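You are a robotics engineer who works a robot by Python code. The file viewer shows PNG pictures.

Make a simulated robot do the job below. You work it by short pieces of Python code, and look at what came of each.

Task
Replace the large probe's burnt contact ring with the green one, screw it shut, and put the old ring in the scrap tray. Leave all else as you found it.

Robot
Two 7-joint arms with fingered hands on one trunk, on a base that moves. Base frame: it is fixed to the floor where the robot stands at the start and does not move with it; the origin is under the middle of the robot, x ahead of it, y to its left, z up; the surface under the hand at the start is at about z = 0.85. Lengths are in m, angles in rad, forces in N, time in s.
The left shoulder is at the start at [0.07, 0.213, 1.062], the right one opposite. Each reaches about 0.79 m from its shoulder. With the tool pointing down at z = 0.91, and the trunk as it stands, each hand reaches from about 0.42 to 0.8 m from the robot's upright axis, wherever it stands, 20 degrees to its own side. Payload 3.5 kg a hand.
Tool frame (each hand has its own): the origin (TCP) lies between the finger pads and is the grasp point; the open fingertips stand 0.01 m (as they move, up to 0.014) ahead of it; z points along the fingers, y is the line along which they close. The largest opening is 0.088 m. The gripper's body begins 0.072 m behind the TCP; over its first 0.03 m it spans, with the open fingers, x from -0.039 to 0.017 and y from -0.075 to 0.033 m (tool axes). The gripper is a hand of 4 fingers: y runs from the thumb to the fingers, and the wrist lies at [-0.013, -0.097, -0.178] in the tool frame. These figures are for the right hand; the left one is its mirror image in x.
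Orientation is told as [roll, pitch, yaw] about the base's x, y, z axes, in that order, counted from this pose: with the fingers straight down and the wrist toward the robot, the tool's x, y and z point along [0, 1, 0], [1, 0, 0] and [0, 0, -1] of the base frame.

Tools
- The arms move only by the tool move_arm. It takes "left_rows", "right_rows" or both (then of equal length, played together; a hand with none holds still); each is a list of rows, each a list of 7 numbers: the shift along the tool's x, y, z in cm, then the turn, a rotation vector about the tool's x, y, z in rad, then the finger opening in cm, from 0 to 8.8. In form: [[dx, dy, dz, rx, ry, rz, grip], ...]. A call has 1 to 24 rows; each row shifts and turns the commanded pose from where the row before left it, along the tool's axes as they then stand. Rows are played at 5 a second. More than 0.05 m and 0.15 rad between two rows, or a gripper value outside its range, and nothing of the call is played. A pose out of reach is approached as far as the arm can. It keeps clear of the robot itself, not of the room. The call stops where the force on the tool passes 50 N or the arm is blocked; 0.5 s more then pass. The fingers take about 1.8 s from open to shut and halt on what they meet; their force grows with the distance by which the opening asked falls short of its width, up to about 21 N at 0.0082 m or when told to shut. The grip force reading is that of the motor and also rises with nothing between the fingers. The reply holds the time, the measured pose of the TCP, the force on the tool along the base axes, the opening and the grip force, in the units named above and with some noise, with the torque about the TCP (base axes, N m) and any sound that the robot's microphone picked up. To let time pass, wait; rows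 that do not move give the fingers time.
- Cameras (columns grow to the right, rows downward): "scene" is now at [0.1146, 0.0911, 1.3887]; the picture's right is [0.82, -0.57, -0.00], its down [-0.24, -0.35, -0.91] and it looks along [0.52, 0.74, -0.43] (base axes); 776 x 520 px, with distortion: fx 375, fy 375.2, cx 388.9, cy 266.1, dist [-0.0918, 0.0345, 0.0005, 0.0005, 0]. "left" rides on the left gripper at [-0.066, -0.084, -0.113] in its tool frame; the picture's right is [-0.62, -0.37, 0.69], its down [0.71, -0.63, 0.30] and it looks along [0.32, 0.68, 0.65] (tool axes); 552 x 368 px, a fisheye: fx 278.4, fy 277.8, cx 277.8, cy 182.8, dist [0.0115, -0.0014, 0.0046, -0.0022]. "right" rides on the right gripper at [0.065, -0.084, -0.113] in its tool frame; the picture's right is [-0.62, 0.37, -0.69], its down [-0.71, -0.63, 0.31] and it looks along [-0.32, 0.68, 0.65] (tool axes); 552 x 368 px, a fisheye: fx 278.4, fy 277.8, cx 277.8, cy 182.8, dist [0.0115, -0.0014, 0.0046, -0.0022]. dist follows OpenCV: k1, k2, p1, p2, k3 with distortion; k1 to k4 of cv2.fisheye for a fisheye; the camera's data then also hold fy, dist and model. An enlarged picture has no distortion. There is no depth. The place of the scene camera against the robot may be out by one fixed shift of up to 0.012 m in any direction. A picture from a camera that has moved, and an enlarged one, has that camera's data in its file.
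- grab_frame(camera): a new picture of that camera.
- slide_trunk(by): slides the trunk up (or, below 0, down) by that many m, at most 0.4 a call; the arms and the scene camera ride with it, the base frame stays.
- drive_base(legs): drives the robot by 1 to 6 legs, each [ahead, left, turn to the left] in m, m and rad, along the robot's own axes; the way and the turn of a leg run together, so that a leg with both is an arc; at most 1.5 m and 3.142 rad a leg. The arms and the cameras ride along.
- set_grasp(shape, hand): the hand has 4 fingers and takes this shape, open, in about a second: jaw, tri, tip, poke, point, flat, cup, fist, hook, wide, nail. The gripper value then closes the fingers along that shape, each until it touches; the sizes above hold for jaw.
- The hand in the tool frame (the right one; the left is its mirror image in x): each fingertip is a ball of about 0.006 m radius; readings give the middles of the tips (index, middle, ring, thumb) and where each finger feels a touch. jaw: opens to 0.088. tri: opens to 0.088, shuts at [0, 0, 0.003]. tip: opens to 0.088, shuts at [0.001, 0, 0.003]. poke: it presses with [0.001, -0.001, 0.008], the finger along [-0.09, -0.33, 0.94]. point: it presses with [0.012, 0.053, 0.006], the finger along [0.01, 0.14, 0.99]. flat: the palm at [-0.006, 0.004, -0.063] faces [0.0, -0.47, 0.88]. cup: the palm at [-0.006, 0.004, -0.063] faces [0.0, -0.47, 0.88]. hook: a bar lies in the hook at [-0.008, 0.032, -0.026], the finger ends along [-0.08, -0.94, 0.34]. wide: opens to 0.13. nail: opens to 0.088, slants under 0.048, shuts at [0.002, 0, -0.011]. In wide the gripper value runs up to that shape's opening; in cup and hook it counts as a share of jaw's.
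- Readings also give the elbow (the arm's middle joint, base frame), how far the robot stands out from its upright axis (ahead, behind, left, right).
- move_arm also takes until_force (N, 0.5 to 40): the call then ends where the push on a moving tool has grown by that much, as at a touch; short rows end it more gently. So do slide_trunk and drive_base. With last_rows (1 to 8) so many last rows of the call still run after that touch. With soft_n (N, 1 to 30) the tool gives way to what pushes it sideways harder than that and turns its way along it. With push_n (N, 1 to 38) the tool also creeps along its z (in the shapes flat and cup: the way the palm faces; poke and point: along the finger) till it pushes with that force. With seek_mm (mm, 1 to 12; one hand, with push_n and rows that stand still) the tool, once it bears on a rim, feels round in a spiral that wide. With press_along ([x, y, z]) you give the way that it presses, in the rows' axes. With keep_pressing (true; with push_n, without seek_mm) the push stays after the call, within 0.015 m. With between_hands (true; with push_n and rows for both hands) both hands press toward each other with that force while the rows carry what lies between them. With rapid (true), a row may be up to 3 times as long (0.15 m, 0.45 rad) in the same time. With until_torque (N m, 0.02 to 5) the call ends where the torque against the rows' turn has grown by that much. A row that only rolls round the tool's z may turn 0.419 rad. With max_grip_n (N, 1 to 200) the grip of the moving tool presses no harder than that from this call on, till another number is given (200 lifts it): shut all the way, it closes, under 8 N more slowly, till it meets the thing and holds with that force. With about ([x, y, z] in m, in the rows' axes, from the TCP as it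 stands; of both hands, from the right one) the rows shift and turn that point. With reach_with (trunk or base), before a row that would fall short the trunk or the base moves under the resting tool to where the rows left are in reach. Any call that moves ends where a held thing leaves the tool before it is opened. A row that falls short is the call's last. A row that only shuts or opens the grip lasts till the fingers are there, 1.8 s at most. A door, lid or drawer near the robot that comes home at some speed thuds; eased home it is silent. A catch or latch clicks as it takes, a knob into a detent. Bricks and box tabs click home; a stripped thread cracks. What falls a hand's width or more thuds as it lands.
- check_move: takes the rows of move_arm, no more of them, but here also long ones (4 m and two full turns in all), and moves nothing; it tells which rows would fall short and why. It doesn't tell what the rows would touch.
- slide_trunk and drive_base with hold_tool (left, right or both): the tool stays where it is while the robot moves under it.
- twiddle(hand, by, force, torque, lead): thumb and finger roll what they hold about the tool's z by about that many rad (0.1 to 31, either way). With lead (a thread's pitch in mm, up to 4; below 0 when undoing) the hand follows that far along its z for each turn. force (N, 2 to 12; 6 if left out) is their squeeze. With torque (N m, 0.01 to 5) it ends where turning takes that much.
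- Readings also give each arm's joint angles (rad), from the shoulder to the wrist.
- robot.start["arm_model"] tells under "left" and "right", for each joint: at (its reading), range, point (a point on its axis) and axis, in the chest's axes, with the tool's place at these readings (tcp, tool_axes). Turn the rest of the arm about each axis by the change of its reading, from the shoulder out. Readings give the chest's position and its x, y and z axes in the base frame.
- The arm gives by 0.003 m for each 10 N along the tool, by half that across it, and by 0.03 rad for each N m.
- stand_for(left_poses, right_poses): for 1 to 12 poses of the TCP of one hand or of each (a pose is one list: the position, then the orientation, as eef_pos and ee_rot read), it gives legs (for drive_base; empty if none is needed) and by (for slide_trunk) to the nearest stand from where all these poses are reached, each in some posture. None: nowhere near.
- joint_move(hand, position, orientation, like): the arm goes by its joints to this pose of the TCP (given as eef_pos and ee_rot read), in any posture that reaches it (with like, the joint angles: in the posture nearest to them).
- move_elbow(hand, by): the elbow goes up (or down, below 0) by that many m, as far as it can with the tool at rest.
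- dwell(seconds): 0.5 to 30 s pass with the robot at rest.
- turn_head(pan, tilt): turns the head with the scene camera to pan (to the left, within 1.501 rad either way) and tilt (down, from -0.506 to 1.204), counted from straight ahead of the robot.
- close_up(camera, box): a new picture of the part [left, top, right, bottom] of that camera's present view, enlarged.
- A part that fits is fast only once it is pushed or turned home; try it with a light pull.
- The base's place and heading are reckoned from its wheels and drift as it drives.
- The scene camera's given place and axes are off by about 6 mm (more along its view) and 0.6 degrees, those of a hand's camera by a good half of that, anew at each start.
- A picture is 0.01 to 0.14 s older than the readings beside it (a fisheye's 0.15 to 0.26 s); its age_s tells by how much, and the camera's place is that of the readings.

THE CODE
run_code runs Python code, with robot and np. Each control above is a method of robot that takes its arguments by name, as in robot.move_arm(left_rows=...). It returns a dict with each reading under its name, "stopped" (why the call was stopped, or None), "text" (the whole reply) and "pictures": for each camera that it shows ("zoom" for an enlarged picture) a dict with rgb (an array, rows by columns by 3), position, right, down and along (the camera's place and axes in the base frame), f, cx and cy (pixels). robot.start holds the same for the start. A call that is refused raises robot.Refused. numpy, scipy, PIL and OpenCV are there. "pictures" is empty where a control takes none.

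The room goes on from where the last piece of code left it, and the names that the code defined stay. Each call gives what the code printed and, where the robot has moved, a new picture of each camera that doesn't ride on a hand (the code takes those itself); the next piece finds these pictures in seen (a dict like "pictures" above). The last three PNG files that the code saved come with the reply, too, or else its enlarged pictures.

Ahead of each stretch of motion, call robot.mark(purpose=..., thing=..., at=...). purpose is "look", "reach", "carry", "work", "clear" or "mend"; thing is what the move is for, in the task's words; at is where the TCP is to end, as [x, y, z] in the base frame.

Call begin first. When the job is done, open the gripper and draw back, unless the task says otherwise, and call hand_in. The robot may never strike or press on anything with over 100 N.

Request:
begin()

```text
The code runs in /workdir/runs/start0.
time: 0.0
left_eef_pos: [0.314, 0.4673, 1.0334]
left_ee_rot: [-0.001, 0.003, 0.001]
left_force: [-0.5, 0.1, -0.4]
left_ft_torque: [-0.02, -0.01, 0.04]
left_grip_width: 0.0873
left_finger_force: 0.0
left_shape: jaw
left_fingertips: [[-0.0049, 0.0486, 0.0023], [0.0087, 0.0501, 0.0033], [0.0235, 0.0498, -0.0003], [0.0001, -0.0498, 0.0014]]
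left_joint angles: [2.889, 0.052, -1.421, 2.079, -1.059, -0.49, -0.639]
left_elbow: [0.146, 0.2589, 1.3421]
right_eef_pos: [0.4467, 0.0766, 1.1632]
right_ee_rot: [-0.002, 0.002, -0.001]
right_force: [0.0, 0.5, -0.7]
right_ft_torque: [0.03, -0.02, 0.02]
right_grip_width: 0.0878
right_finger_force: 0.0
right_shape: jaw
right_fingertips: [[0.0049, 0.0485, 0.0021], [-0.0102, 0.0493, 0.0028], [-0.0228, 0.0498, -0.0007], [-0.0004, -0.0502, 0.0]]
right_joint angles: [2.876, -0.216, 1.019, 1.29, 1.058, -0.805, -0.035]
right_elbow: [0.1606, -0.1277, 1.3315]
trunk travel left (down, up): [-0.625, 0.215]
robot x, y, heading: [0.0019, 0.0011, -0.002]
stands out: [0.51, 0.265, 0.53, 0.274]
chest position: [0.0014, 0.0006, 1.0612]
chest axes: [[1.0, 0.0, -0.0018], [0.0, 1.0, -0.0017], [0.0018, 0.0017, 1.0]]
head pan, tilt: [0.96, 0.436]
at 0 s; pictures: scene
```

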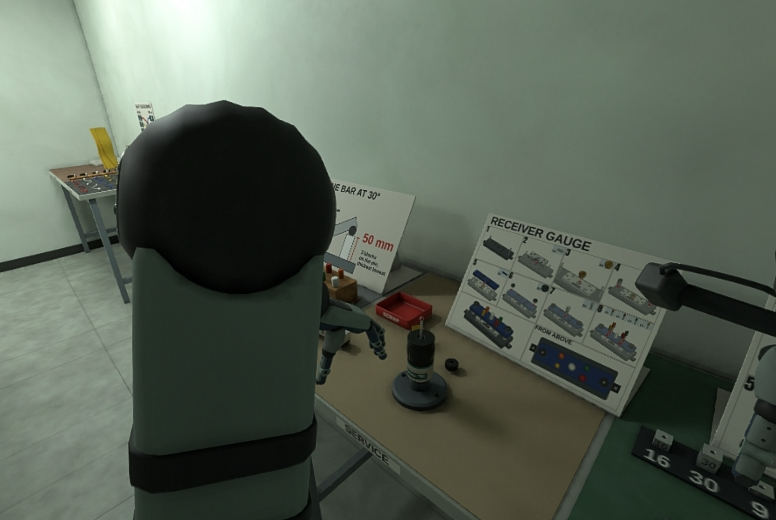

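```python
from PIL import Image
import json
print({k:(v if k not in('pictures','text') else None) for k,v in robot.start.items()})
def save(p,name):
    Image.fromarray(p['rgb']).save(name)
def grab(c,name=None):
    r=robot.grab_frame(camera=c); p=r['pictures'][c]
    if name: save(p,name)
    return p
def zoom(c,box,name=None):
    r=robot.close_up(camera=c,box=box); p=r['pictures']['zoom']
    if name: save(p,name)
    return p
pl=grab('left','l.png'); pr=grab('right','r.png')
z=zoom('scene',[300,250,500,420],'z.png')
print({k:v for k,v in z.items() if k!='rgb'}, z['rgb'].shape)
print({k:v for k,v in pl.items() if k!='rgb'})
```

```text
{'stopped': None, 'text': None, 'time': 0.0, 'left_eef_pos': [0.314, 0.4673, 1.0334], 'left_ee_rot': [-0.001, 0.003, 0.001], 'left_force': [-0.5, 0.1, -0.4], 'left_ft_torque': [-0.02, -0.01, 0.04], 'left_grip_width': 0.0873, 'left_finger_force': 0.0, 'left_shape': 'jaw', 'left_fingertips': [[-0.0049, 0.0486, 0.0023], [0.0087, 0.0501, 0.0033], [0.0235, 0.0498, -0.0003], [0.0001, -0.0498, 0.0014]], 'left_joint angles': [2.889, 0.052, -1.421, 2.079, -1.059, -0.49, -0.639], 'left_elbow': [0.146, 0.2589, 1.3421], 'right_eef_pos': [0.4467, 0.0766, 1.1632], 'right_ee_rot': [-0.002, 0.002, -0.001], 'right_force': [0.0, 0.5, -0.7], 'right_ft_torque': [0.03, -0.02, 0.02], 'right_grip_width': 0.0878, 'right_finger_force': 0.0, 'right_shape': 'jaw', 'right_fingertips': [[0.0049, 0.0485, 0.0021], [-0.0102, 0.0493, 0.0028], [-0.0228, 0.0498, -0.0007], [-0.0004, -0.0502, 0.0]], 'right_joint angles': [2.876, -0.216, 1.019, 1.29, 1.058, -0.805, -0.035], 'right_elbow': [0.1606, -0.1277, 1.3315], 'trunk travel left (down, up)': [-0.625, 0.215], 'robot x, y, heading': [0.0019, 0.0011, -0.002], 'stands out': [0.51, 0.265, 0.53, 0.274], 'chest position': [0.0014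, 0.0006, 1.0612], 'chest axes': [[1.0, 0.0, -0.0018], [0.0, 1.0, -0.0017], [0.0018, 0.0017, 1.0]], 'head pan, tilt': [0.96, 0.436], 'pictures': None, 'arm_model': {'left': {'at': [2.88904, 0.05166, -1.4214, 2.07921, -1.05872, -0.48974, -0.63914], 'range': [[-1.15192, 2.96706], [-0.40143, 2.56563], [-2.56563, 2.56563], [0.03491, 2.51327], [-1.46608, 1.46608], [-2.00713, 2.00713], [-3.00197, 3.00197]], 'point': [[0.0681, 0.1436, 0.0005], [0.0681, 0.2111, 0.0006], [0.09, 0.2155, 0.0863], [0.145, 0.2544, 0.2837], [0.1518, 0.4554, 0.1862], [0.2121, 0.4757, 0.1519], [0.2453, 0.4758, 0.108]], 'axis': [[0.0, -1.0, -0.0017], [-0.9687, -0.0004, 0.2481], [-0.2478, -0.05, -0.9675], [-0.9599, 0.1482, 0.2382], [0.2804, 0.5244, 0.804], [0.4754, -0.8035, 0.3583], [-0.6039, -0.0019, 0.797]], 'slides': [False, False, False, False, False, False, False], 'tcp': [0.3095, 0.4636, -0.0257], 'tool_axes': [[0.0001, 1.0, 0.0025], [1.0, -0.0001, 0.0027], [0.0027, 0.0025, -1.0]]}, 'right': {'at': [2.87665, -0.21607, 1.01927, 1.2898, 1.05819, -0.80495, -0.03473], 'range': [[-1.15192, 2.96706], [-0.40143, 2.56563], [-2.56563, 2.56563], [0.03491, 2.51327], [-1.46608, 1.46608], [-2.00713, 2.00713], [-3.00197, 3.00197]], 'point': [[0.0681, -0.1472, 0.0], [0.0681, -0.2147, -0.0001], [0.0905, -0.1959, 0.0834], [0.1563, -0.1279, 0.2693], [0.2729, 0.0617, 0.2898], [0.3447, 0.0599, 0.2813], [0.3779, 0.06, 0.2374]], 'axis': [[0.0, -1.0, -0.0017], [0.9656, 0.0004, -0.26], [0.254, 0.2127, 0.9435], [-0.8516, 0.5116, 0.1139], [-0.1169, 0.0264, -0.9928], [-0.0277, -0.9993, -0.0233], [0.6038, 0.0019, -0.7971]], 'slides': [False, False, False, False, False, False, False], 'tcp': [0.442, 0.0729, 0.1037], 'tool_axes': [[0.0001, 1.0, 0.0024], [1.0, -0.0001, 0.0025], [0.0025, 0.0024, -1.0]]}}}
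{'position': array([0.1146, 0.0911, 1.3887]), 'right': array([ 8.193e-01, -5.733e-01, -5.000e-04]), 'down': array([-0.2442, -0.3481, -0.9051]), 'along': array([ 0.5188,  0.7417, -0.4252]), 'f': 1123.6, 'cx': 353.8, 'cy': 48.6, 'age_s': 0.097} (519, 776, 3)
{'position': array([0.2297, 0.4021, 1.1469]), 'right': array([-0.3699, -0.6206, -0.6914]), 'down': array([-0.6309,  0.7141, -0.3034]), 'along': array([ 0.682 ,  0.324 , -0.6557]), 'f': 278.4, 'cx': 277.8, 'cy': 182.8, 'fy': 277.8, 'dist': array([ 0.0115, -0.0014,  0.0046, -0.0022]), 'model': 'fisheye', 'age_s': 0.231}
at 0 s; pictures: l.png, r.png, z.png
```

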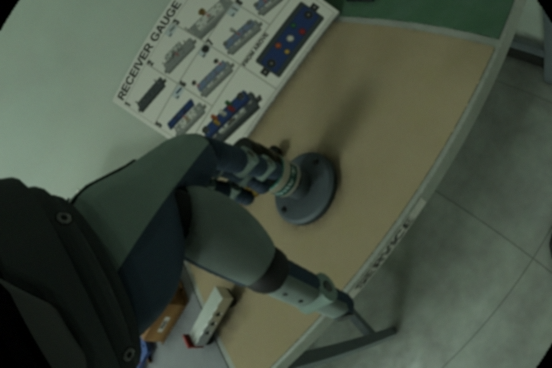

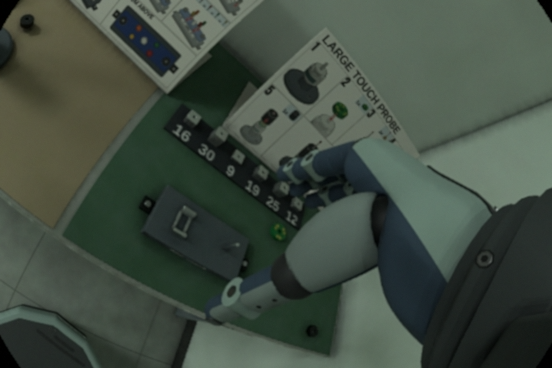

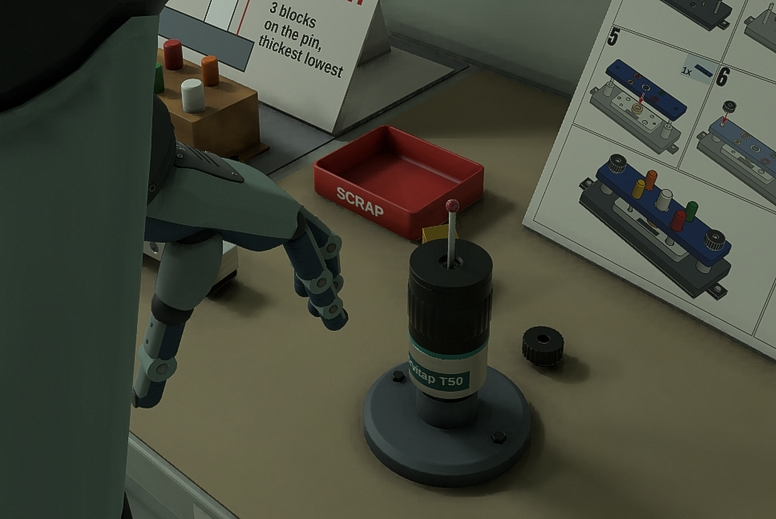

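```python
robot.mark(purpose="look",thing="large probe card and green ring",at=[0.4467,0.0766,1.1632])
r=robot.turn_head(pan=0.1,tilt=0.6)
print(r['text'])
pr=zoom('right',[200,20,440,200],'z.png')
```

```text
time: 1.6
left_eef_pos: [0.3143, 0.4673, 1.0335]
left_ee_rot: [-0.001, 0.003, 0.001]
left_force: [-0.2, 0.7, 0.3]
left_ft_torque: [0.0, 0.0, 0.02]
left_grip_width: 0.0873
left_finger_force: 0.0
left_shape: jaw
left_fingertips: [[-0.0049, 0.0486, 0.0023], [0.0087, 0.0501, 0.0033], [0.0235, 0.0498, -0.0003], [0.0001, -0.0498, 0.0014]]
left_joint angles: [2.889, 0.052, -1.421, 2.077, -1.059, -0.49, -0.637]
left_elbow: [0.1481, 0.2534, 1.3475]
right_eef_pos: [0.4464, 0.0764, 1.1631]
right_ee_rot: [-0.002, 0.002, -0.001]
right_force: [0.5, 0.6, 0.4]
right_ft_torque: [0.01, -0.02, -0.01]
right_grip_width: 0.0878
right_finger_force: 0.0
right_shape: jaw
right_fingertips: [[0.0049, 0.0485, 0.0021], [-0.0102, 0.0493, 0.0028], [-0.0228, 0.0498, -0.0007], [-0.0004, -0.0502, 0.0]]
right_joint angles: [2.876, -0.216, 1.019, 1.29, 1.059, -0.806, -0.035]
right_elbow: [0.1606, -0.1277, 1.3315]
trunk travel left (down, up): [-0.625, 0.215]
robot x, y, heading: [0.0019, 0.0011, -0.002]
stands out: [0.51, 0.265, 0.53, 0.274]
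chest position: [0.0015, 0.0006, 1.0612]
chest axes: [[1.0, 0.0, -0.0018], [0.0, 1.0, -0.0017], [0.0018, 0.0017, 1.0]]
head pan, tilt: [0.101, 0.6]
at 2 s; pictures: scene, z.png
```

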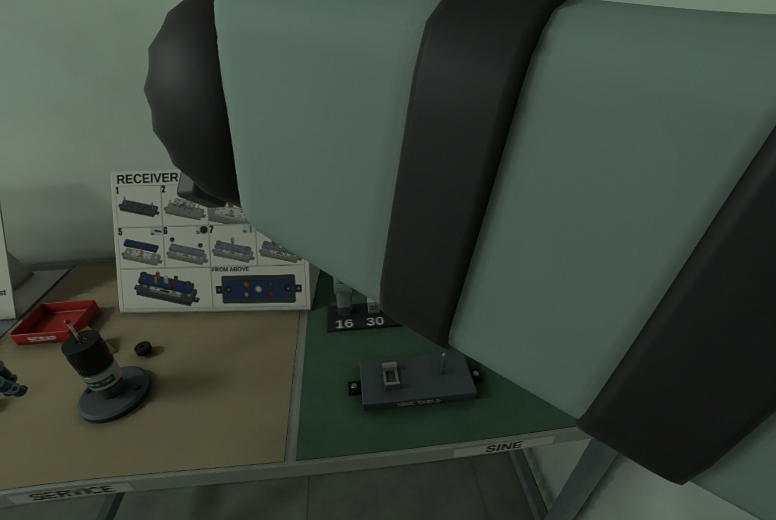

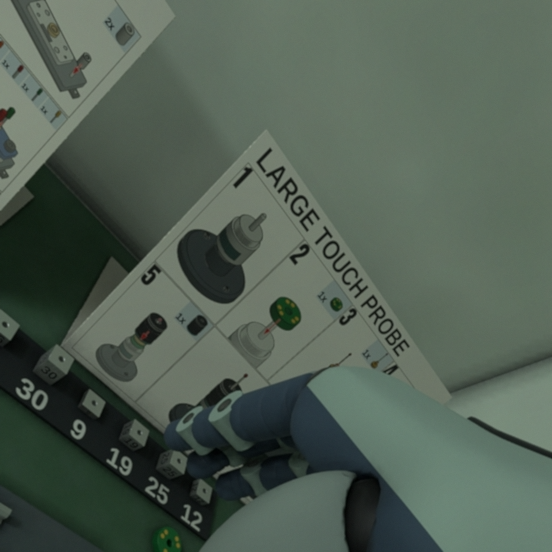

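```python
import cv2
from scipy.spatial.transform import Rotation as Rot
np.set_printoptions(precision=4,suppress=True,linewidth=150)
def ray(p,u,v):
    f=p['f']; fy=p.get('fy',f)
    K=np.array([[f,0,p['cx']],[0,fy,p['cy']],[0,0,1.]])
    pt=np.array([[[u,v]]],float)
    if p.get('model')=='fisheye':
        x,y=cv2.fisheye.undistortPoints(pt,K,np.array(p['dist'],float))[0,0]
    elif 'dist' in p:
        x,y=cv2.undistortPointsIter(pt,K,np.array(p['dist'],float),None,None,(3,50,1e-9))[0,0]
    else:
        x,y=(u-p['cx'])/f,(v-p['cy'])/fy
    d=x*np.array(p['right'])+y*np.array(p['down'])+np.array(p['along'])
    return np.array(p['position']),d/np.linalg.norm(d)
def onz(p,u,v,z):
    o,d=ray(p,u,v); return o+d*(z-o[2])/d[2]
def proj(p,X):
    X=np.atleast_2d(np.array(X,float))-np.array(p['position'])
    C=np.stack([X@p['right'],X@p['down'],X@p['along']],1)
    f=p['f']; fy=p.get('fy',f)
    K=np.array([[f,0,p['cx']],[0,fy,p['cy']],[0,0,1.]])
    if p.get('model')=='fisheye':
        return cv2.fisheye.projectPoints(C[None],np.zeros(3),np.zeros(3),K,np.array(p['dist'],float))[0][0]
    D=np.array(p['dist'],float) if 'dist' in p else np.zeros(5)
    return cv2.projectPoints(C,np.zeros(3),np.zeros(3),K,D)[0][:,0]
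def tri(obs):
    A=np.zeros((3,3));b=np.zeros(3)
    for p,u,v in obs:
        o,d=ray(p,u,v); M=np.eye(3)-np.outer(d,d); A+=M; b+=M@o
    X=np.linalg.solve(A,b)
    res=[np.linalg.norm(np.cross(X-ray(p,u,v)[0],ray(p,u,v)[1])) for p,u,v in obs]
    return X,np.array(res)
s0=robot.start['pictures']['scene']; s1=seen['scene']; pr0=grab('right'); pl0=pl
print('probe base',onz(s0,419,391,0.855),onz(s1,114,394,0.855),onz(pl0,306,188,0.855))
print('nut',onz(s0,451,364,0.855),onz(s1,143,348,0.855),onz(pr0,27,21,0.855))
print('tray',onz(s0,404,310,0.87),onz(s1,55,320,0.87))
print('green',onz(pr0,279,232,0.855),'nut2',onz(pr0,312,331,0.855))
print('card',onz(pr0,222,125,0.85))
print('table corner',onz(pr0,331,355,0.85),onz(pr0,62,235,0.85))
z1=zoom('right',[250,200,310,260],'z.png')
z2=zoom('scene',[0,280,180,430],'z2.png')
z3=zoom('left',[150,260,270,368],'z3.png')
```

```text
probe base [0.4826 0.5141 0.855 ] [0.4788 0.5083 0.855 ] [0.4821 0.5115 0.855 ]
nut [0.5904 0.5372 0.855 ] [0.5819 0.5243 0.855 ] [0.5847 0.5293 0.855 ]
tray [0.6255 0.7529 0.87  ] [0.6179 0.7447 0.87  ]
green [ 0.7024 -0.1307  0.855 ] nut2 [ 0.5664 -0.333   0.855 ]
card [0.7926 0.1151 0.85  ]
table corner [ 0.5456 -0.4383  0.85  ] [0.4125 0.1757 0.85  ]
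at 2 s; pictures: z.png, z2.png, z3.png
```

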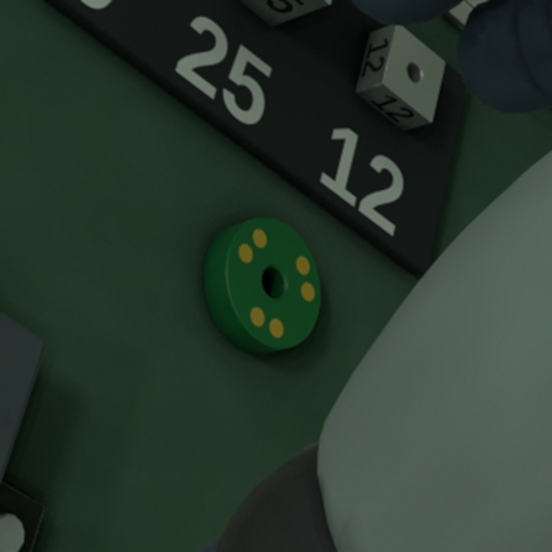

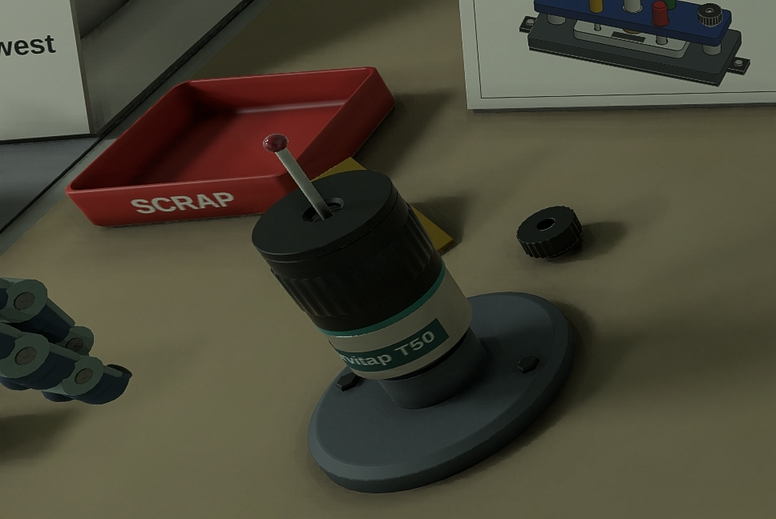

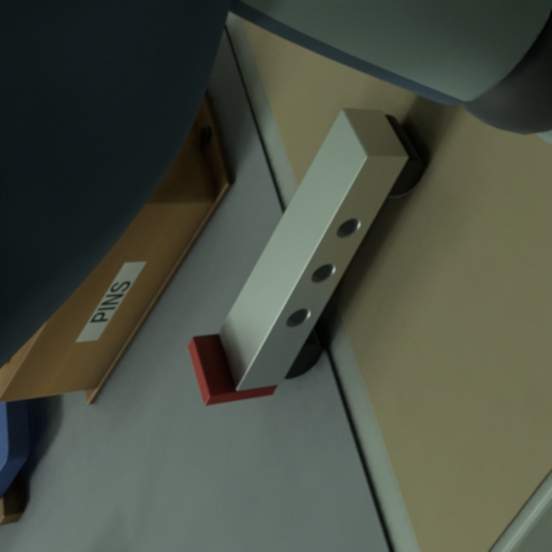

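```python
R0=np.array([[0,1,0],[1,0,0],[0,0,-1.]]).T
def Rof(rpy): return Rot.from_euler('xyz',rpy).as_matrix()@R0
def rpyof(R): return Rot.from_matrix(R@R0.T).as_euler('xyz')
ST=dict(r)
GR={'left':8.8,'right':8.8}
def upd(r):
    global ST
    ST=dict(r); return r
def pose(h): return np.array(ST[h+'_eef_pos']),Rof(ST[h+'_ee_rot'])
def brief(r,hs=('left','right')):
    print('t',r['time'],'stopped',r['stopped'])
    for h in hs:
        print(h,r[h+'_eef_pos'],r[h+'_ee_rot'],'F',r[h+'_force'],'T',r[h+'_ft_torque'],'w',r[h+'_grip_width'],'ff',r[h+'_finger_force'],'q',r[h+'_joint angles'],'el',r[h+'_elbow'])
    std=('time','stopped','text','pictures','trunk travel left (down, up)','stands out','chest position','chest axes','head pan, tilt','robot x, y, heading')
    suf=('eef_pos','ee_rot','force','ft_torque','grip_width','finger_force','shape','fingertips','joint angles','elbow')
    for l in r['text'].split('\n'):
        k=l.split(':')[0]
        if k in std or any(k==h+'_'+s for h in('left','right') for s in suf): continue
        print('  >',l)
def rows_from(p,R,poses,grips):
    rows=[]
    for (q,S),g in zip(poses,grips):
        d=R.T@(q-p)*100; w=Rot.from_matrix(R.T@S).as_rotvec()
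        rows.append([*map(float,d),*map(float,w),float(g)]); p,R=q,S
    return rows
def path(h,wps,step=0.035,rstep=0.12,ease=True,n=None,start=None,smooth=0.0):
    """wps: list of (pos,R or None); returns dense poses along the polyline with rounded corners"""
    p,R=start if start is not None else pose(h)
    P=[p];Rs=[R]
    for q,S in wps:
        P.append(np.array(q,float)); Rs.append(Rs[-1] if S is None else S)
    cost=[max(np.linalg.norm(P[i+1]-P[i])/step,Rot.from_matrix(Rs[i].T@Rs[i+1]).magnitude()/rstep,1e-6) for i in range(len(P)-1)]
    cum=np.r_[0,np.cumsum(cost)]
    def at(s):
        s=min(max(s,0),cum[-1]); i=min(np.searchsorted(cum,s,side='right')-1,len(cost)-1); t=(s-cum[i])/cost[i]
        return P[i]+t*(P[i+1]-P[i]), Rs[i]@Rot.from_rotvec(t*Rot.from_matrix(Rs[i].T@Rs[i+1]).as_rotvec()).as_matrix()
    if n is None: n=int(np.ceil(cum[-1]))+(2 if ease and cum[-1]>2 else 0)
    n=max(n,1)
    wgt=np.ones(n)
    if ease and n>=5: wgt[0]=.45;wgt[1]=.85;wgt[-1]=.35;wgt[-2]=.75
    ss=np.cumsum(wgt)/wgt.sum()*cum[-1]
    out=[]
    for s in ss:
        q,S=at(s)
        k=min(smooth,s,cum[-1]-s)
        if k>0: q=np.mean([at(s+a*k)[0] for a in np.linspace(-1,1,9)],0)
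        out.append((q,S))
    return out
def mkrows(h,wps,grip=None,start=None,**kw):
    ps=path(h,wps,start=start,**kw); g0=GR[h]; g1=g0 if grip is None else grip
    p,R=start if start is not None else pose(h)
    return rows_from(p,R,ps,[g1]*len(ps))
def play(h,rows,**kw):
    for i in range(0,len(rows),24):
        r=upd(robot.move_arm(**{h+'_rows':rows[i:i+24]},**kw))
        GR[h]=rows[min(i+23,len(rows)-1)][6]
        if r['stopped']: break
    return r
def go(h,wps,grip=None,mk={},**kw):
    r=play(h,mkrows(h,wps,grip,**kw),**mk); brief(r,(h,)); return r
def check(h,rows):
    print(robot.check_move(**{h+'_rows':rows})['text'])
rows=mkrows('right',[([0.60,-0.22,1.06],Rof([0,0,0.2]))])
check('right',rows)
robot.mark(purpose="reach",thing="green contact ring",at=[0.60,-0.22,1.06])
r=play('right',rows); brief(r)
pr1=grab('right','r.png')
```

```text
every row is in reach
right fingertips at the last pose, as now bent (base frame): [[0.646, -0.206, 1.059], [0.65, -0.219, 1.058], [0.653, -0.233, 1.061], [0.55, -0.23, 1.06]]
t 5.0 stopped None
left [0.3137, 0.4661, 1.034] [-0.001, 0.003, 0.001] F [0.1, -0.3, 0.4] T [0.0, 0.01, -0.01] w 0.0873 ff 0.1 q [2.89, 0.056, -1.422, 2.077, -1.059, -0.49, -0.641] el [0.1457, 0.2599, 1.3433]
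right [0.5991, -0.2185, 1.0611] [0.003, -0.003, 0.2] F [0.3, 0.0, 0.3] T [0.0, -0.04, 0.01] w 0.0878 ff 0.0 q [2.566, 0.473, 0.648, 1.435, 0.738, -0.471, -0.719] el [0.241, -0.3308, 1.2743]
  > right joints allow a turn about the tool's z of: [1.396, -1.222]
at 5 s; pictures: scene, r.png
```

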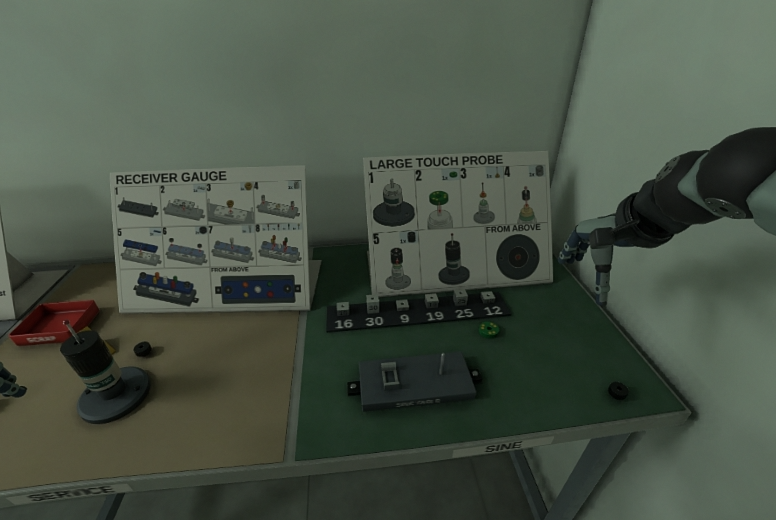

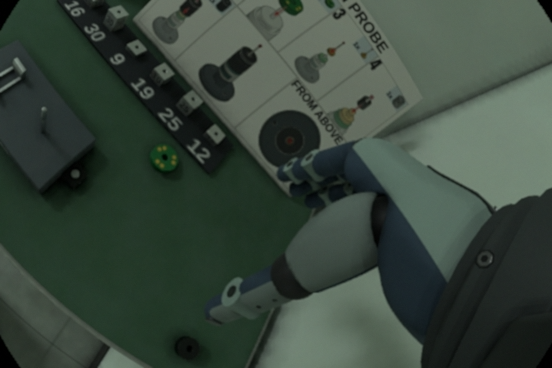

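```python
s2=seen['scene']
z1=zoom('scene',[355,145,565,295],'z1.png')
z2=zoom('scene',[365,165,470,235],'z2.png')
z3=zoom('scene',[455,160,560,230],'z3.png')
```

```text
at 5 s; pictures: z1.png, z2.png, z3.png
```

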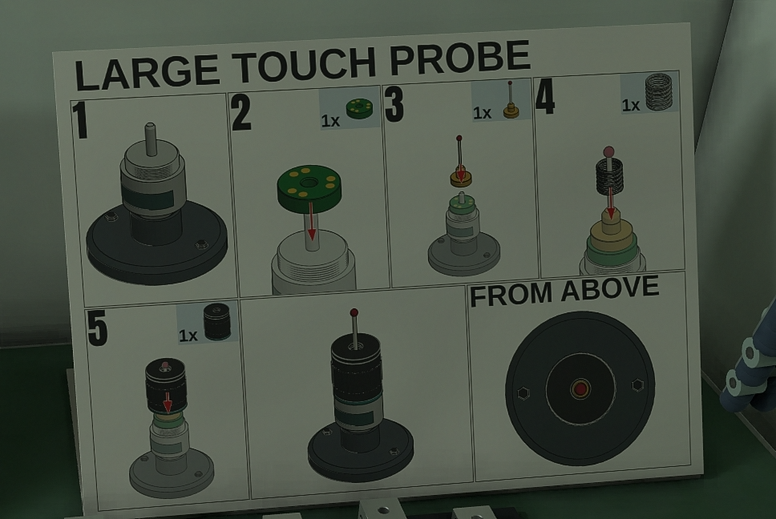

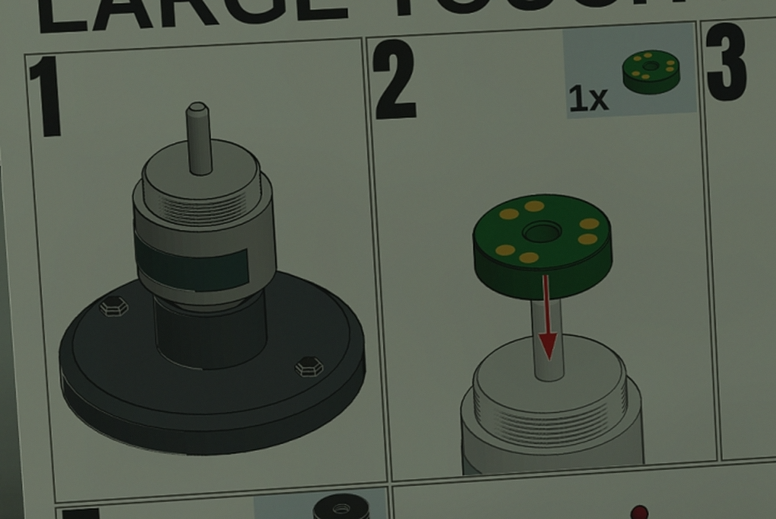

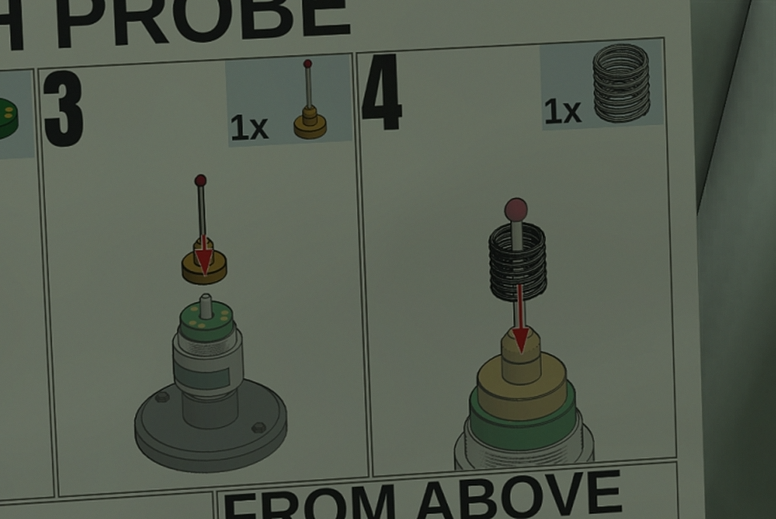

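```python
z1=zoom('scene',[370,225,490,300],'z1.png')
zg=zoom('scene',[460,309,520,349],'z2.png')
zr=zoom('right',[135,128,195,188],'z3.png')
```

```text
at 5 s; pictures: z1.png, z2.png, z3.png
```

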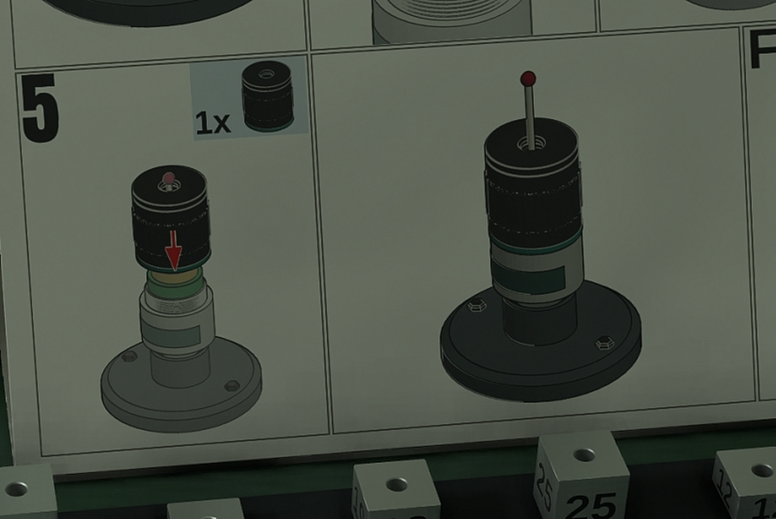

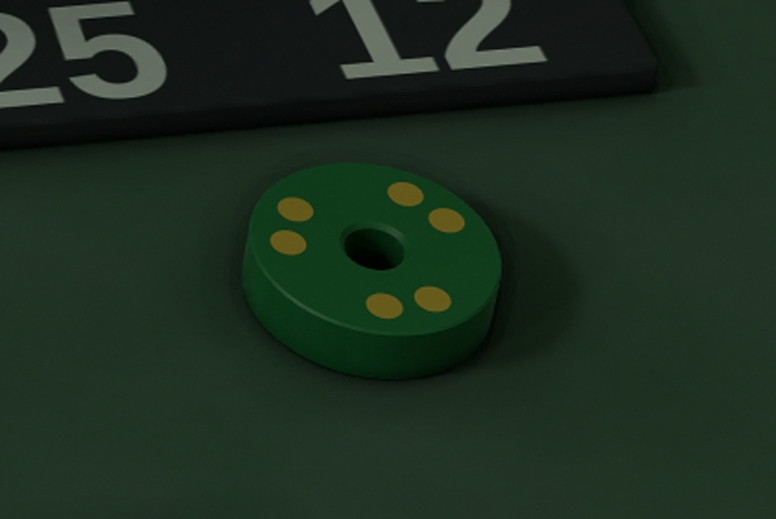

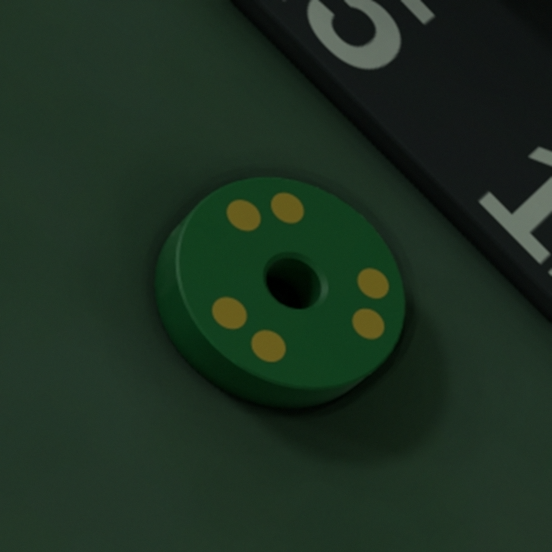

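```python
from scipy.optimize import least_squares
def blobs(p,lo,hi,amin=80):
    hsv=cv2.cvtColor(p['rgb'],cv2.COLOR_RGB2HSV)
    m=cv2.inRange(hsv,np.array(lo),np.array(hi))
    n,l,st,c=cv2.connectedComponentsWithStats(m)
    return [(c[i],st[i,4]) for i in range(1,n) if st[i,4]>amin]
def pads(p,amin=80):
    b=blobs(p,(15,130,55),(38,255,255),amin)
    return np.array([x[0] for x in b])
for p in (zg,zr):
    c=pads(p); print(c, c.mean(0))
cg=pads(zg).mean(0); cr=pads(zr).mean(0)
X,res=tri([(zg,*cg),(zr,*cr)]); print(X,res)
for p in (zg,zr):
    for zz in (0.86,X[2]):
        P=np.array([onz(p,*c,zz) for c in pads(p)]); print(zz,P.mean(0),np.linalg.norm(P-P.mean(0),axis=1))
print([np.linalg.norm(onz(zg,u,v,X[2])-onz(zg,*cg,X[2])) for u,v in [(251,235),(500,265),(350,163),(400,335),(340,243),(405,250),(345,247)]])
for zz in (0.845,0.848,0.85,0.852): print(zz,[np.linalg.norm((onz(zg,u,v,zz)-onz(zg,*cg,X[2]))[:2]) for u,v in [(390,379),(330,371)]])
print('table edge',onz(s2,0,492,.85),onz(s2,296,462,.85),onz(s2,690,412,.85))
print('rack',onz(s2,513,316,.85),onz(s2,327,333,.85))
print('card',onz(s2,553,283,.85),onz(s2,371,293,.85))
print('sine', onz(s2,478,393,.865),onz(s2,462,352,.865),onz(s2,443,374,.865))
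```

```text
[[405.0945 193.6723]
 [294.8752 208.9467]
 [446.1036 219.892 ]
 [287.7817 242.1268]
 [432.1401 298.6246]
 [383.9436 305.5092]] [374.9898 244.7953]
[[286.9548 207.4774]
 [243.22   214.9305]
 [372.685  282.9746]
 [228.9917 312.6588]
 [367.9086 323.3097]
 [268.0599 345.5832]] [294.6367 281.1557]
[ 0.6934 -0.1289  0.8688] [0.0002 0.0002]
0.86 [ 0.7032 -0.1313  0.86  ] [0.0133 0.0132 0.0134 0.0133 0.0132 0.0133]
0.8688148295259895 [ 0.6938 -0.1288  0.8688] [0.0131 0.013  0.0131 0.0131 0.013  0.013 ]
0.86 [ 0.699  -0.1279  0.86  ] [0.0132 0.0132 0.0132 0.0132 0.0132 0.0132]
0.8688148295259895 [ 0.6934 -0.1291  0.8688] [0.0128 0.0128 0.0129 0.0129 0.0128 0.0128]
[np.float64(0.018442386298816355), np.float64(0.018359744911956324), np.float64(0.017929362429210498), np.float64(0.01895552854976037), np.float64(0.005220655418940193), np.float64(0.004425927237935339), np.float64(0.004660838900111922)]
0.845 [np.float64(0.006705586377884773), np.float64(0.0048241363034394035)]
0.848 [np.float64(0.008393750437858774), np.float64(0.007638409334035152)]
0.85 [np.float64(0.009923707899469456), np.float64(0.009628010526515175)]
0.852 [np.float64(0.011633146839444218), np.float64(0.011654565827859061)]
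table edge [0.3222 0.5563 0.85  ] [0.4097 0.1688 0.85  ] [ 0.5441 -0.4414  0.85  ]
rack [ 0.7543 -0.1879  0.85  ] [0.6682 0.1841 0.85  ]
card [ 0.8794 -0.3023  0.85  ] [0.8011 0.1158 0.85  ]
sine [ 0.5436 -0.0947  0.865 ] [ 0.6306 -0.0736  0.865 ] [ 0.5774 -0.0388  0.865 ]
at 5 s; pictures: none, as the robot has not moved
```

```python
zt=0.858
a=onz(zg,0,150,zt);b=onz(zg,657,93,zt); c0=onz(zg,*cg,zt+.01)
d=(b-a)/np.linalg.norm(b-a); print(a,b,c0,'gap to centre',np.cross(d,c0-a)[2],'ang',np.degrees(np.arctan2(d[1],d[0])))
c=blobs(pr0,(15,100,45),(45,255,255),0); print([x for x in c if abs(x[0][0]-279)<12 and abs(x[0][1]-232)<12])
print(tri([(pr0,280,230.8),(zr,*cr)]),tri([(pr0,280,230.8),(zg,*cg)]))
# probe size
print(tri([(s0,421.3,319),(s2,64,321)]))
for yaw in (0.7,1.0,1.3):
    rows=mkrows('right',[([0.695,-0.129,0.93],Rof([0,0,yaw])),([0.695,-0.129,0.865],None)])
    check('right',rows)
print(robot.stand_for(right_poses=[[0.695,-0.129,0.865,0,0,1.0]])['text'])
```

```text
[ 0.7209 -0.0754  0.858 ] [ 0.745 -0.181  0.858] [ 0.6945 -0.129   0.868 ] gap to centre -0.037647999513823874 ang -77.17703151532865
[(array([276.4286, 225.8571]), np.int32(7)), (array([283.5, 230.5]), np.int32(8)), (array([278.3333, 236.4667]), np.int32(15))]
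(array([ 0.6999, -0.1276,  0.861 ]), array([0.0015, 0.0015])) (array([ 0.7075, -0.1322,  0.8551]), array([0.0007, 0.0007]))
(array([0.4985, 0.5367, 1.0033]), array([0.0021, 0.0021]))
every row is in reach
right fingertips at the last pose, as now bent (base frame): [[0.729, -0.096, 0.863], [0.739, -0.106, 0.862], [0.748, -0.116, 0.865], [0.657, -0.163, 0.864]]
every row is in reach
right fingertips at the last pose, as now bent (base frame): [[0.717, -0.087, 0.862], [0.729, -0.094, 0.861], [0.741, -0.101, 0.864], [0.668, -0.173, 0.864]]
right hand would fall short: row 11 (row 11: the arm is stretched; short by 0.019 m and 0.105 rad; no clear posture reaches the last pose from here; it does with the base 0.1 m ahead and 0.0 to the left; it does with the tool turned by [0.262, -0.454, 0.0] rad about the base axes; with reach_with the robot looks for a place from which the rows are in reach)
right fingertips at the last pose, as now bent (base frame): [[0.703, -0.082, 0.863], [0.717, -0.085, 0.862], [0.73, -0.089, 0.865], [0.682, -0.179, 0.864]]
legs: [[0.15, 0.0, 0.0]]
by: 0.0
at 5 s; pictures: scene
```

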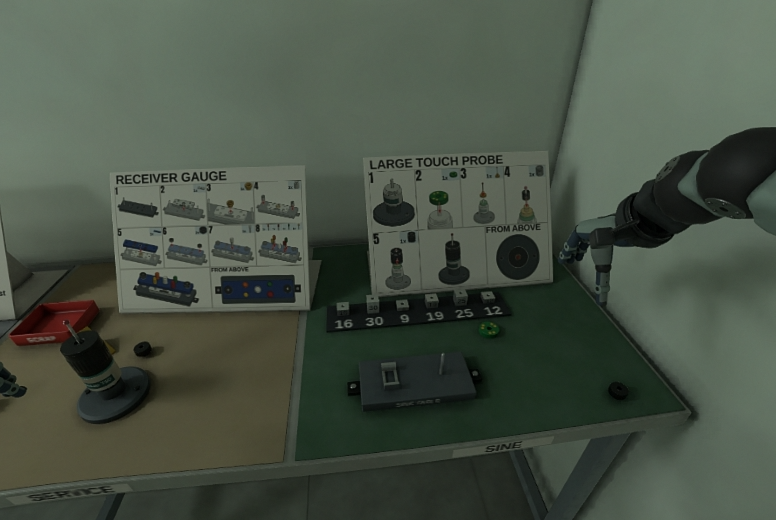

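```python
robot.mark(purpose="reach",thing="green contact ring",at=[0.697,-0.129,0.93])
r=upd(robot.set_grasp(shape='tri',hand='right')); print(r['right_fingertips'])
r=go('right',[([0.685,-0.135,0.975],Rof([0,0,0.7])),([0.697,-0.129,0.925],Rof([0,0,0.85]))],grip=5.0,smooth=1)
print(r['right_fingertips'])
pr2=grab('right','r.png')
print(proj(pr2,[0.697,-0.129,0.865]))
```

```text
[[0.007, 0.0495, 0.0023], [-0.0064, 0.0496, 0.0029], [-0.021, -0.0061, -0.0402], [-0.0004, -0.0502, 0.0]]
t 8.1 stopped None
right [0.6972, -0.131, 0.9247] [-0.002, 0.002, 0.852] F [-1.2, -0.9, 0.2] T [0.04, 0.0, 0.0] w 0.0491 ff 0.1 q [1.941, 0.182, 0.621, 0.695, 0.225, -0.864, -1.115] el [0.3522, -0.2512, 1.1475]
  > right joints allow a turn about the tool's z of: [1.396, -0.175]
[[0.007, 0.0296, 0.0028], [-0.0068, 0.0307, 0.0027], [-0.0218, -0.0066, -0.0461], [0.0, -0.0314, 0.0019]]
[[208.188  244.7943]]
at 8 s; pictures: scene, r.png
```

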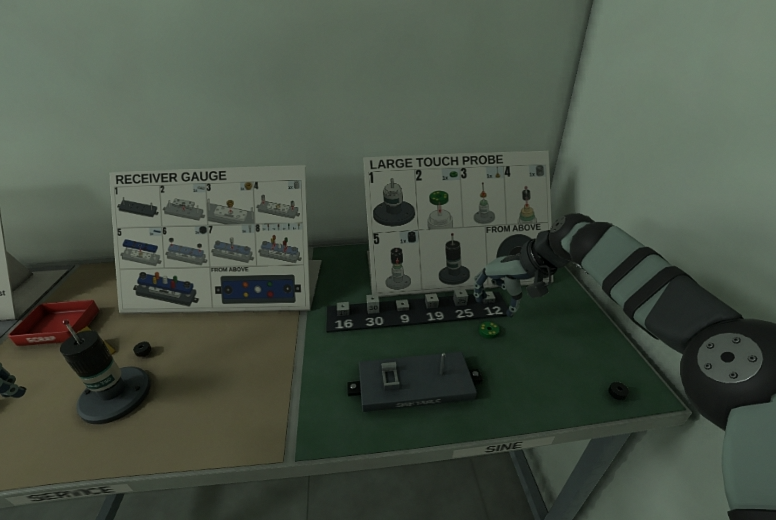

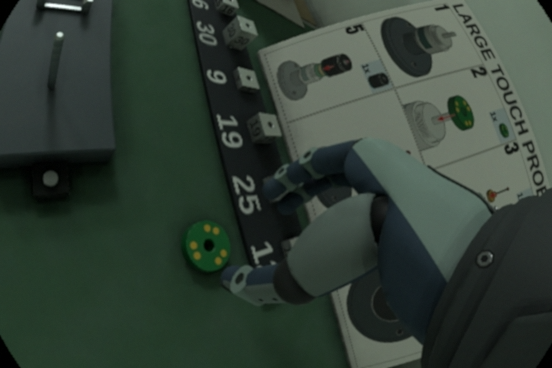

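```python
zr2=zoom('right',[163,200,253,290],'z.png')
c2=pads(zr2); print(c2)
def padfit(obs,r0=0.013):
    pass
X,res=tri([(zr2,*c2.mean(0)),(zr,*cr)]); print(X,res)
X3,res=tri([(zr2,*c2.mean(0)),(zr,*cr),(zg,*cg)]); print(X3,res)
for zz in (0.856,0.86,0.864,0.868):
    out=[]
    for p in (zg,zr,zr2):
        P=np.array([onz(p,*c,zz) for c in pads(p)]); out.append(np.r_[P.mean(0)[:2],1000*np.linalg.norm(P-P.mean(0),axis=1).mean()])
    print(zz,*out)
zs=zoom('scene',[450,250,555,345],'z2.png')
```

```text
[[297.5745 159.5842]
 [346.7806 173.5214]
 [214.2423 260.9019]
 [385.805  300.0998]
 [231.8863 320.0143]
 [354.2046 344.9451]]
[ 0.7076 -0.1269  0.8472] [0.0011 0.0011]
[ 0.6956 -0.1294  0.8669] [0.0011 0.0012 0.0001]
0.856 [ 0.7075 -0.1324 13.3828] [ 0.7015 -0.1273 13.3822] [ 0.7035 -0.1286 13.4645]
0.86 [ 0.7032 -0.1313 13.279 ] [ 0.699  -0.1279 13.2134] [ 0.7011 -0.1291 13.1668]
0.864 [ 0.6989 -0.1301 13.1752] [ 0.6965 -0.1284 13.0446] [ 0.6987 -0.1296 12.8691]
0.868 [ 0.6946 -0.129  13.0714] [ 0.6939 -0.129  12.8758] [ 0.6963 -0.13   12.5714]
at 8 s; pictures: z.png, z2.png
```

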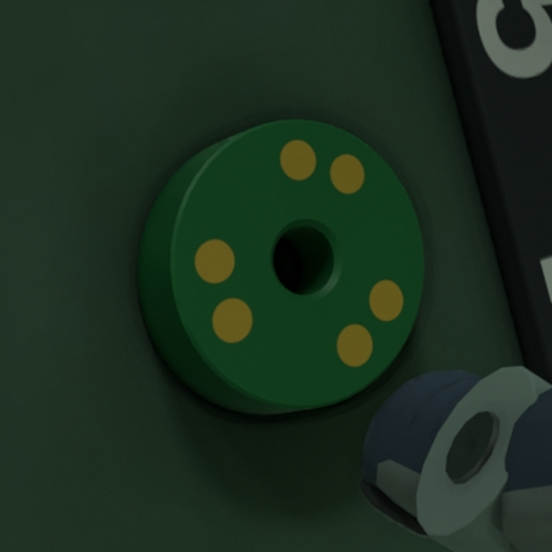

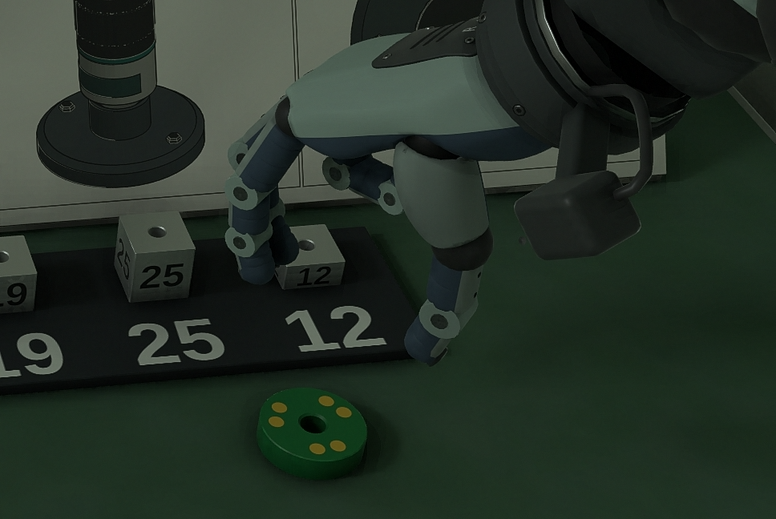

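```python
robot.mark(purpose="reach",thing="green contact ring",at=[0.7015,-0.129,0.860])
r=go('right',[([0.7015,-0.129,0.874],Rof([0,0,0.87]))],grip=4.7,step=0.02)
print(r['right_fingertips'])
def tips(h):
    p,R=pose(h); return p+np.array(ST[h+'_fingertips'])@R.T
def boxat(p,X,half,asp=1.0):
    u,v=proj(p,X)[0]; return [float(u-half*asp),float(v-half),float(u+half*asp),float(v+half)]
def zat(c,X,half,name=None,gain=1.0,marks=None):
    p=grab(c); b=boxat(p,X,half,776/520 if c=='scene' else 1.0)
    H,W=p['rgb'].shape[:2]
    dx=max(0,-b[0])-max(0,b[2]-W); dy=max(0,-b[1])-max(0,b[3]-H)
    b=[int(round(x)) for x in (b[0]+dx,b[1]+dy,b[2]+dx,b[3]+dy)]
    z=zoom(c,b)
    if name: show(z,name,gain,marks)
    return z
def show(z,name,gain=1.0,marks=None,circles=None):
    im=np.clip(z['rgb'].astype(float)*gain,0,255).astype(np.uint8).copy()
    if marks is not None:
        for u,v in proj(z,marks): cv2.drawMarker(im,(int(round(u)),int(round(v))),(255,0,255),cv2.MARKER_CROSS,9,1)
    for c in circles or []:
        pts=proj(z,circ(*c))
        for u,v in pts: cv2.circle(im,(int(round(u)),int(round(v))),1,(255,255,0),-1)
    Image.fromarray(im).save(name)
def circ(c,r,n=(0,0,1),k=48):
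    n=np.array(n,float);n/=np.linalg.norm(n); a=np.cross(n,[0,1,0]);a/=np.linalg.norm(a);b=np.cross(n,a)
    t=np.linspace(0,2*np.pi,k,endpoint=False)
    return np.array(c)+r*(np.outer(np.cos(t),a)+np.outer(np.sin(t),b))
zr3=zat('right',[0.7015,-0.129,0.866],80,'z.png',1.5,tips('right'))
zs3=zat('scene',[0.7015,-0.129,0.875],35,'z2.png',1.8,tips('right'))
print(pads(zr3))
for zz in (0.856,0.858,0.86,0.862):
    out=[]
    for p in (zr,zr2,zr3):
        P=np.array([onz(p,*c,zz) for c in pads(p)]); out.append(np.r_[P.mean(0)[:2],1000*np.linalg.norm(P-P.mean(0),axis=1).mean()])
    print(zz,*out)
```

```text
t 10.0 stopped None
right [0.7006, -0.1285, 0.8736] [0.002, 0.007, 0.87] F [0.9, -0.5, -0.6] T [0.0, 0.04, -0.02] w 0.0477 ff 0.0 q [1.831, 0.168, 0.614, 0.646, 0.168, -0.829, -1.129] el [0.3573, -0.2452, 1.1148]
  > right joints allow a turn about the tool's z of: [1.396, -0.175]
[[0.007, 0.0296, 0.0028], [-0.0074, 0.0293, 0.0036], [-0.0218, -0.0066, -0.0461], [0.0, -0.0314, 0.0019]]
[[243.8012 177.25  ]
 [274.8444 188.6711]
 [192.9532 244.0275]
 [301.8629 276.4325]
 [205.3552 285.8372]
 [283.2757 306.5133]]
0.856 [ 0.7015 -0.1273 13.3822] [ 0.7035 -0.1286 13.4645] [ 0.7015 -0.1263 13.4122]
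0.858 [ 0.7002 -0.1276 13.2978] [ 0.7023 -0.1288 13.3157] [ 0.6999 -0.1266 13.2072]
0.86 [ 0.699  -0.1279 13.2134] [ 0.7011 -0.1291 13.1668] [ 0.6983 -0.127  13.0023]
0.862 [ 0.6977 -0.1282 13.129 ] [ 0.6999 -0.1293 13.0179] [ 0.6968 -0.1273 12.7974]
at 10 s; pictures: scene, z.png, z2.png
```

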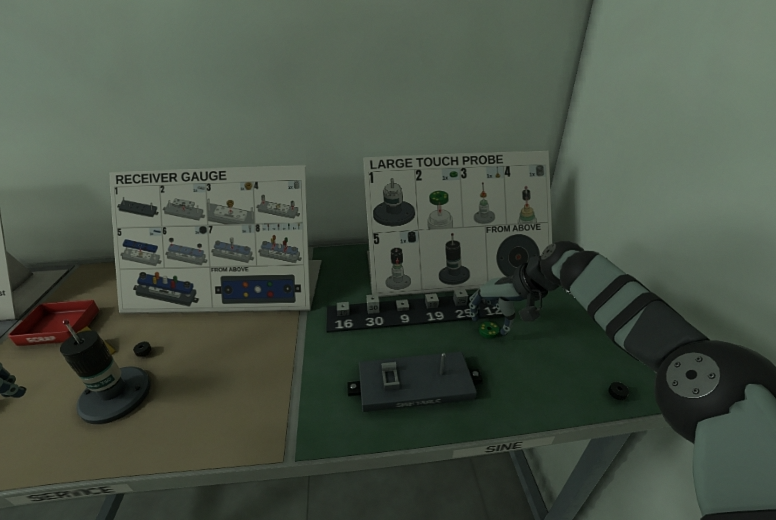

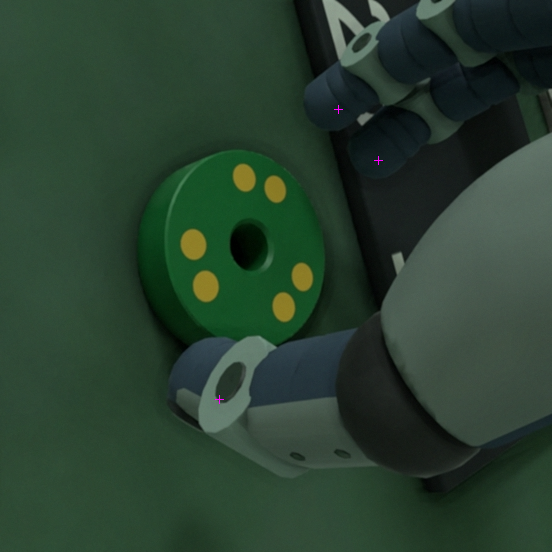

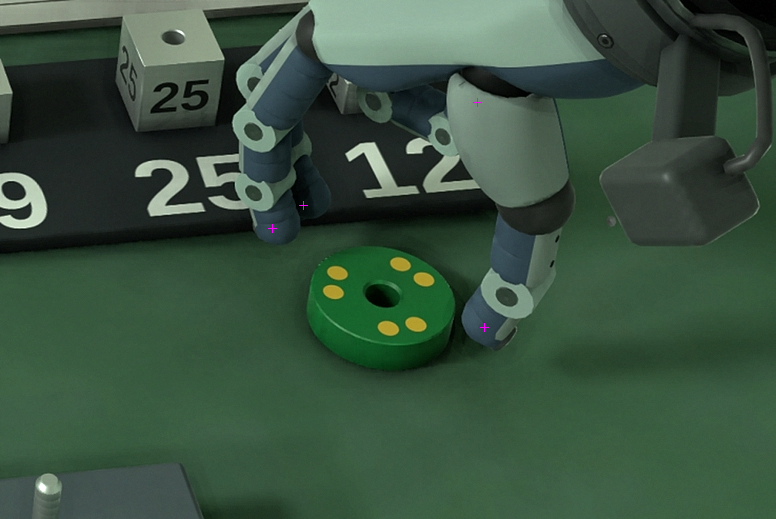

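```python
r=go('right',[([0.7005,-0.128,0.8575],Rof([0,0,0.87]))],step=0.005,ease=False,mk=dict(until_force=2.5))
zr4=zat('right',[0.7015,-0.129,0.857],80,'z.png',1.5,tips('right'))
zs4=zat('scene',[0.7015,-0.129,0.865],35,'z2.png',1.8,tips('right'))
```

```text
t 11.7 stopped stopped in row 4 (right hand): the force on the tool changed by as much as was asked; the commanded pose now lies on the row's line, as far along as the tool got
right [0.7004, -0.128, 0.8596] [0.004, -0.003, 0.87] F [0.5, 0.4, 0.1] T [-0.02, -0.01, 0.02] w 0.0474 ff 0.1 q [1.812, 0.18, 0.621, 0.667, 0.15, -0.792, -1.134] el [0.3652, -0.2491, 1.1082]
  > right joints allow a turn about the tool's z of: [1.396, -0.175]
  > stopped in row 4 (right hand): the force on the tool changed by as much as was asked; the commanded pose now lies on the row's line, as far along as the tool got
at 12 s; pictures: scene, z.png, z2.png
```

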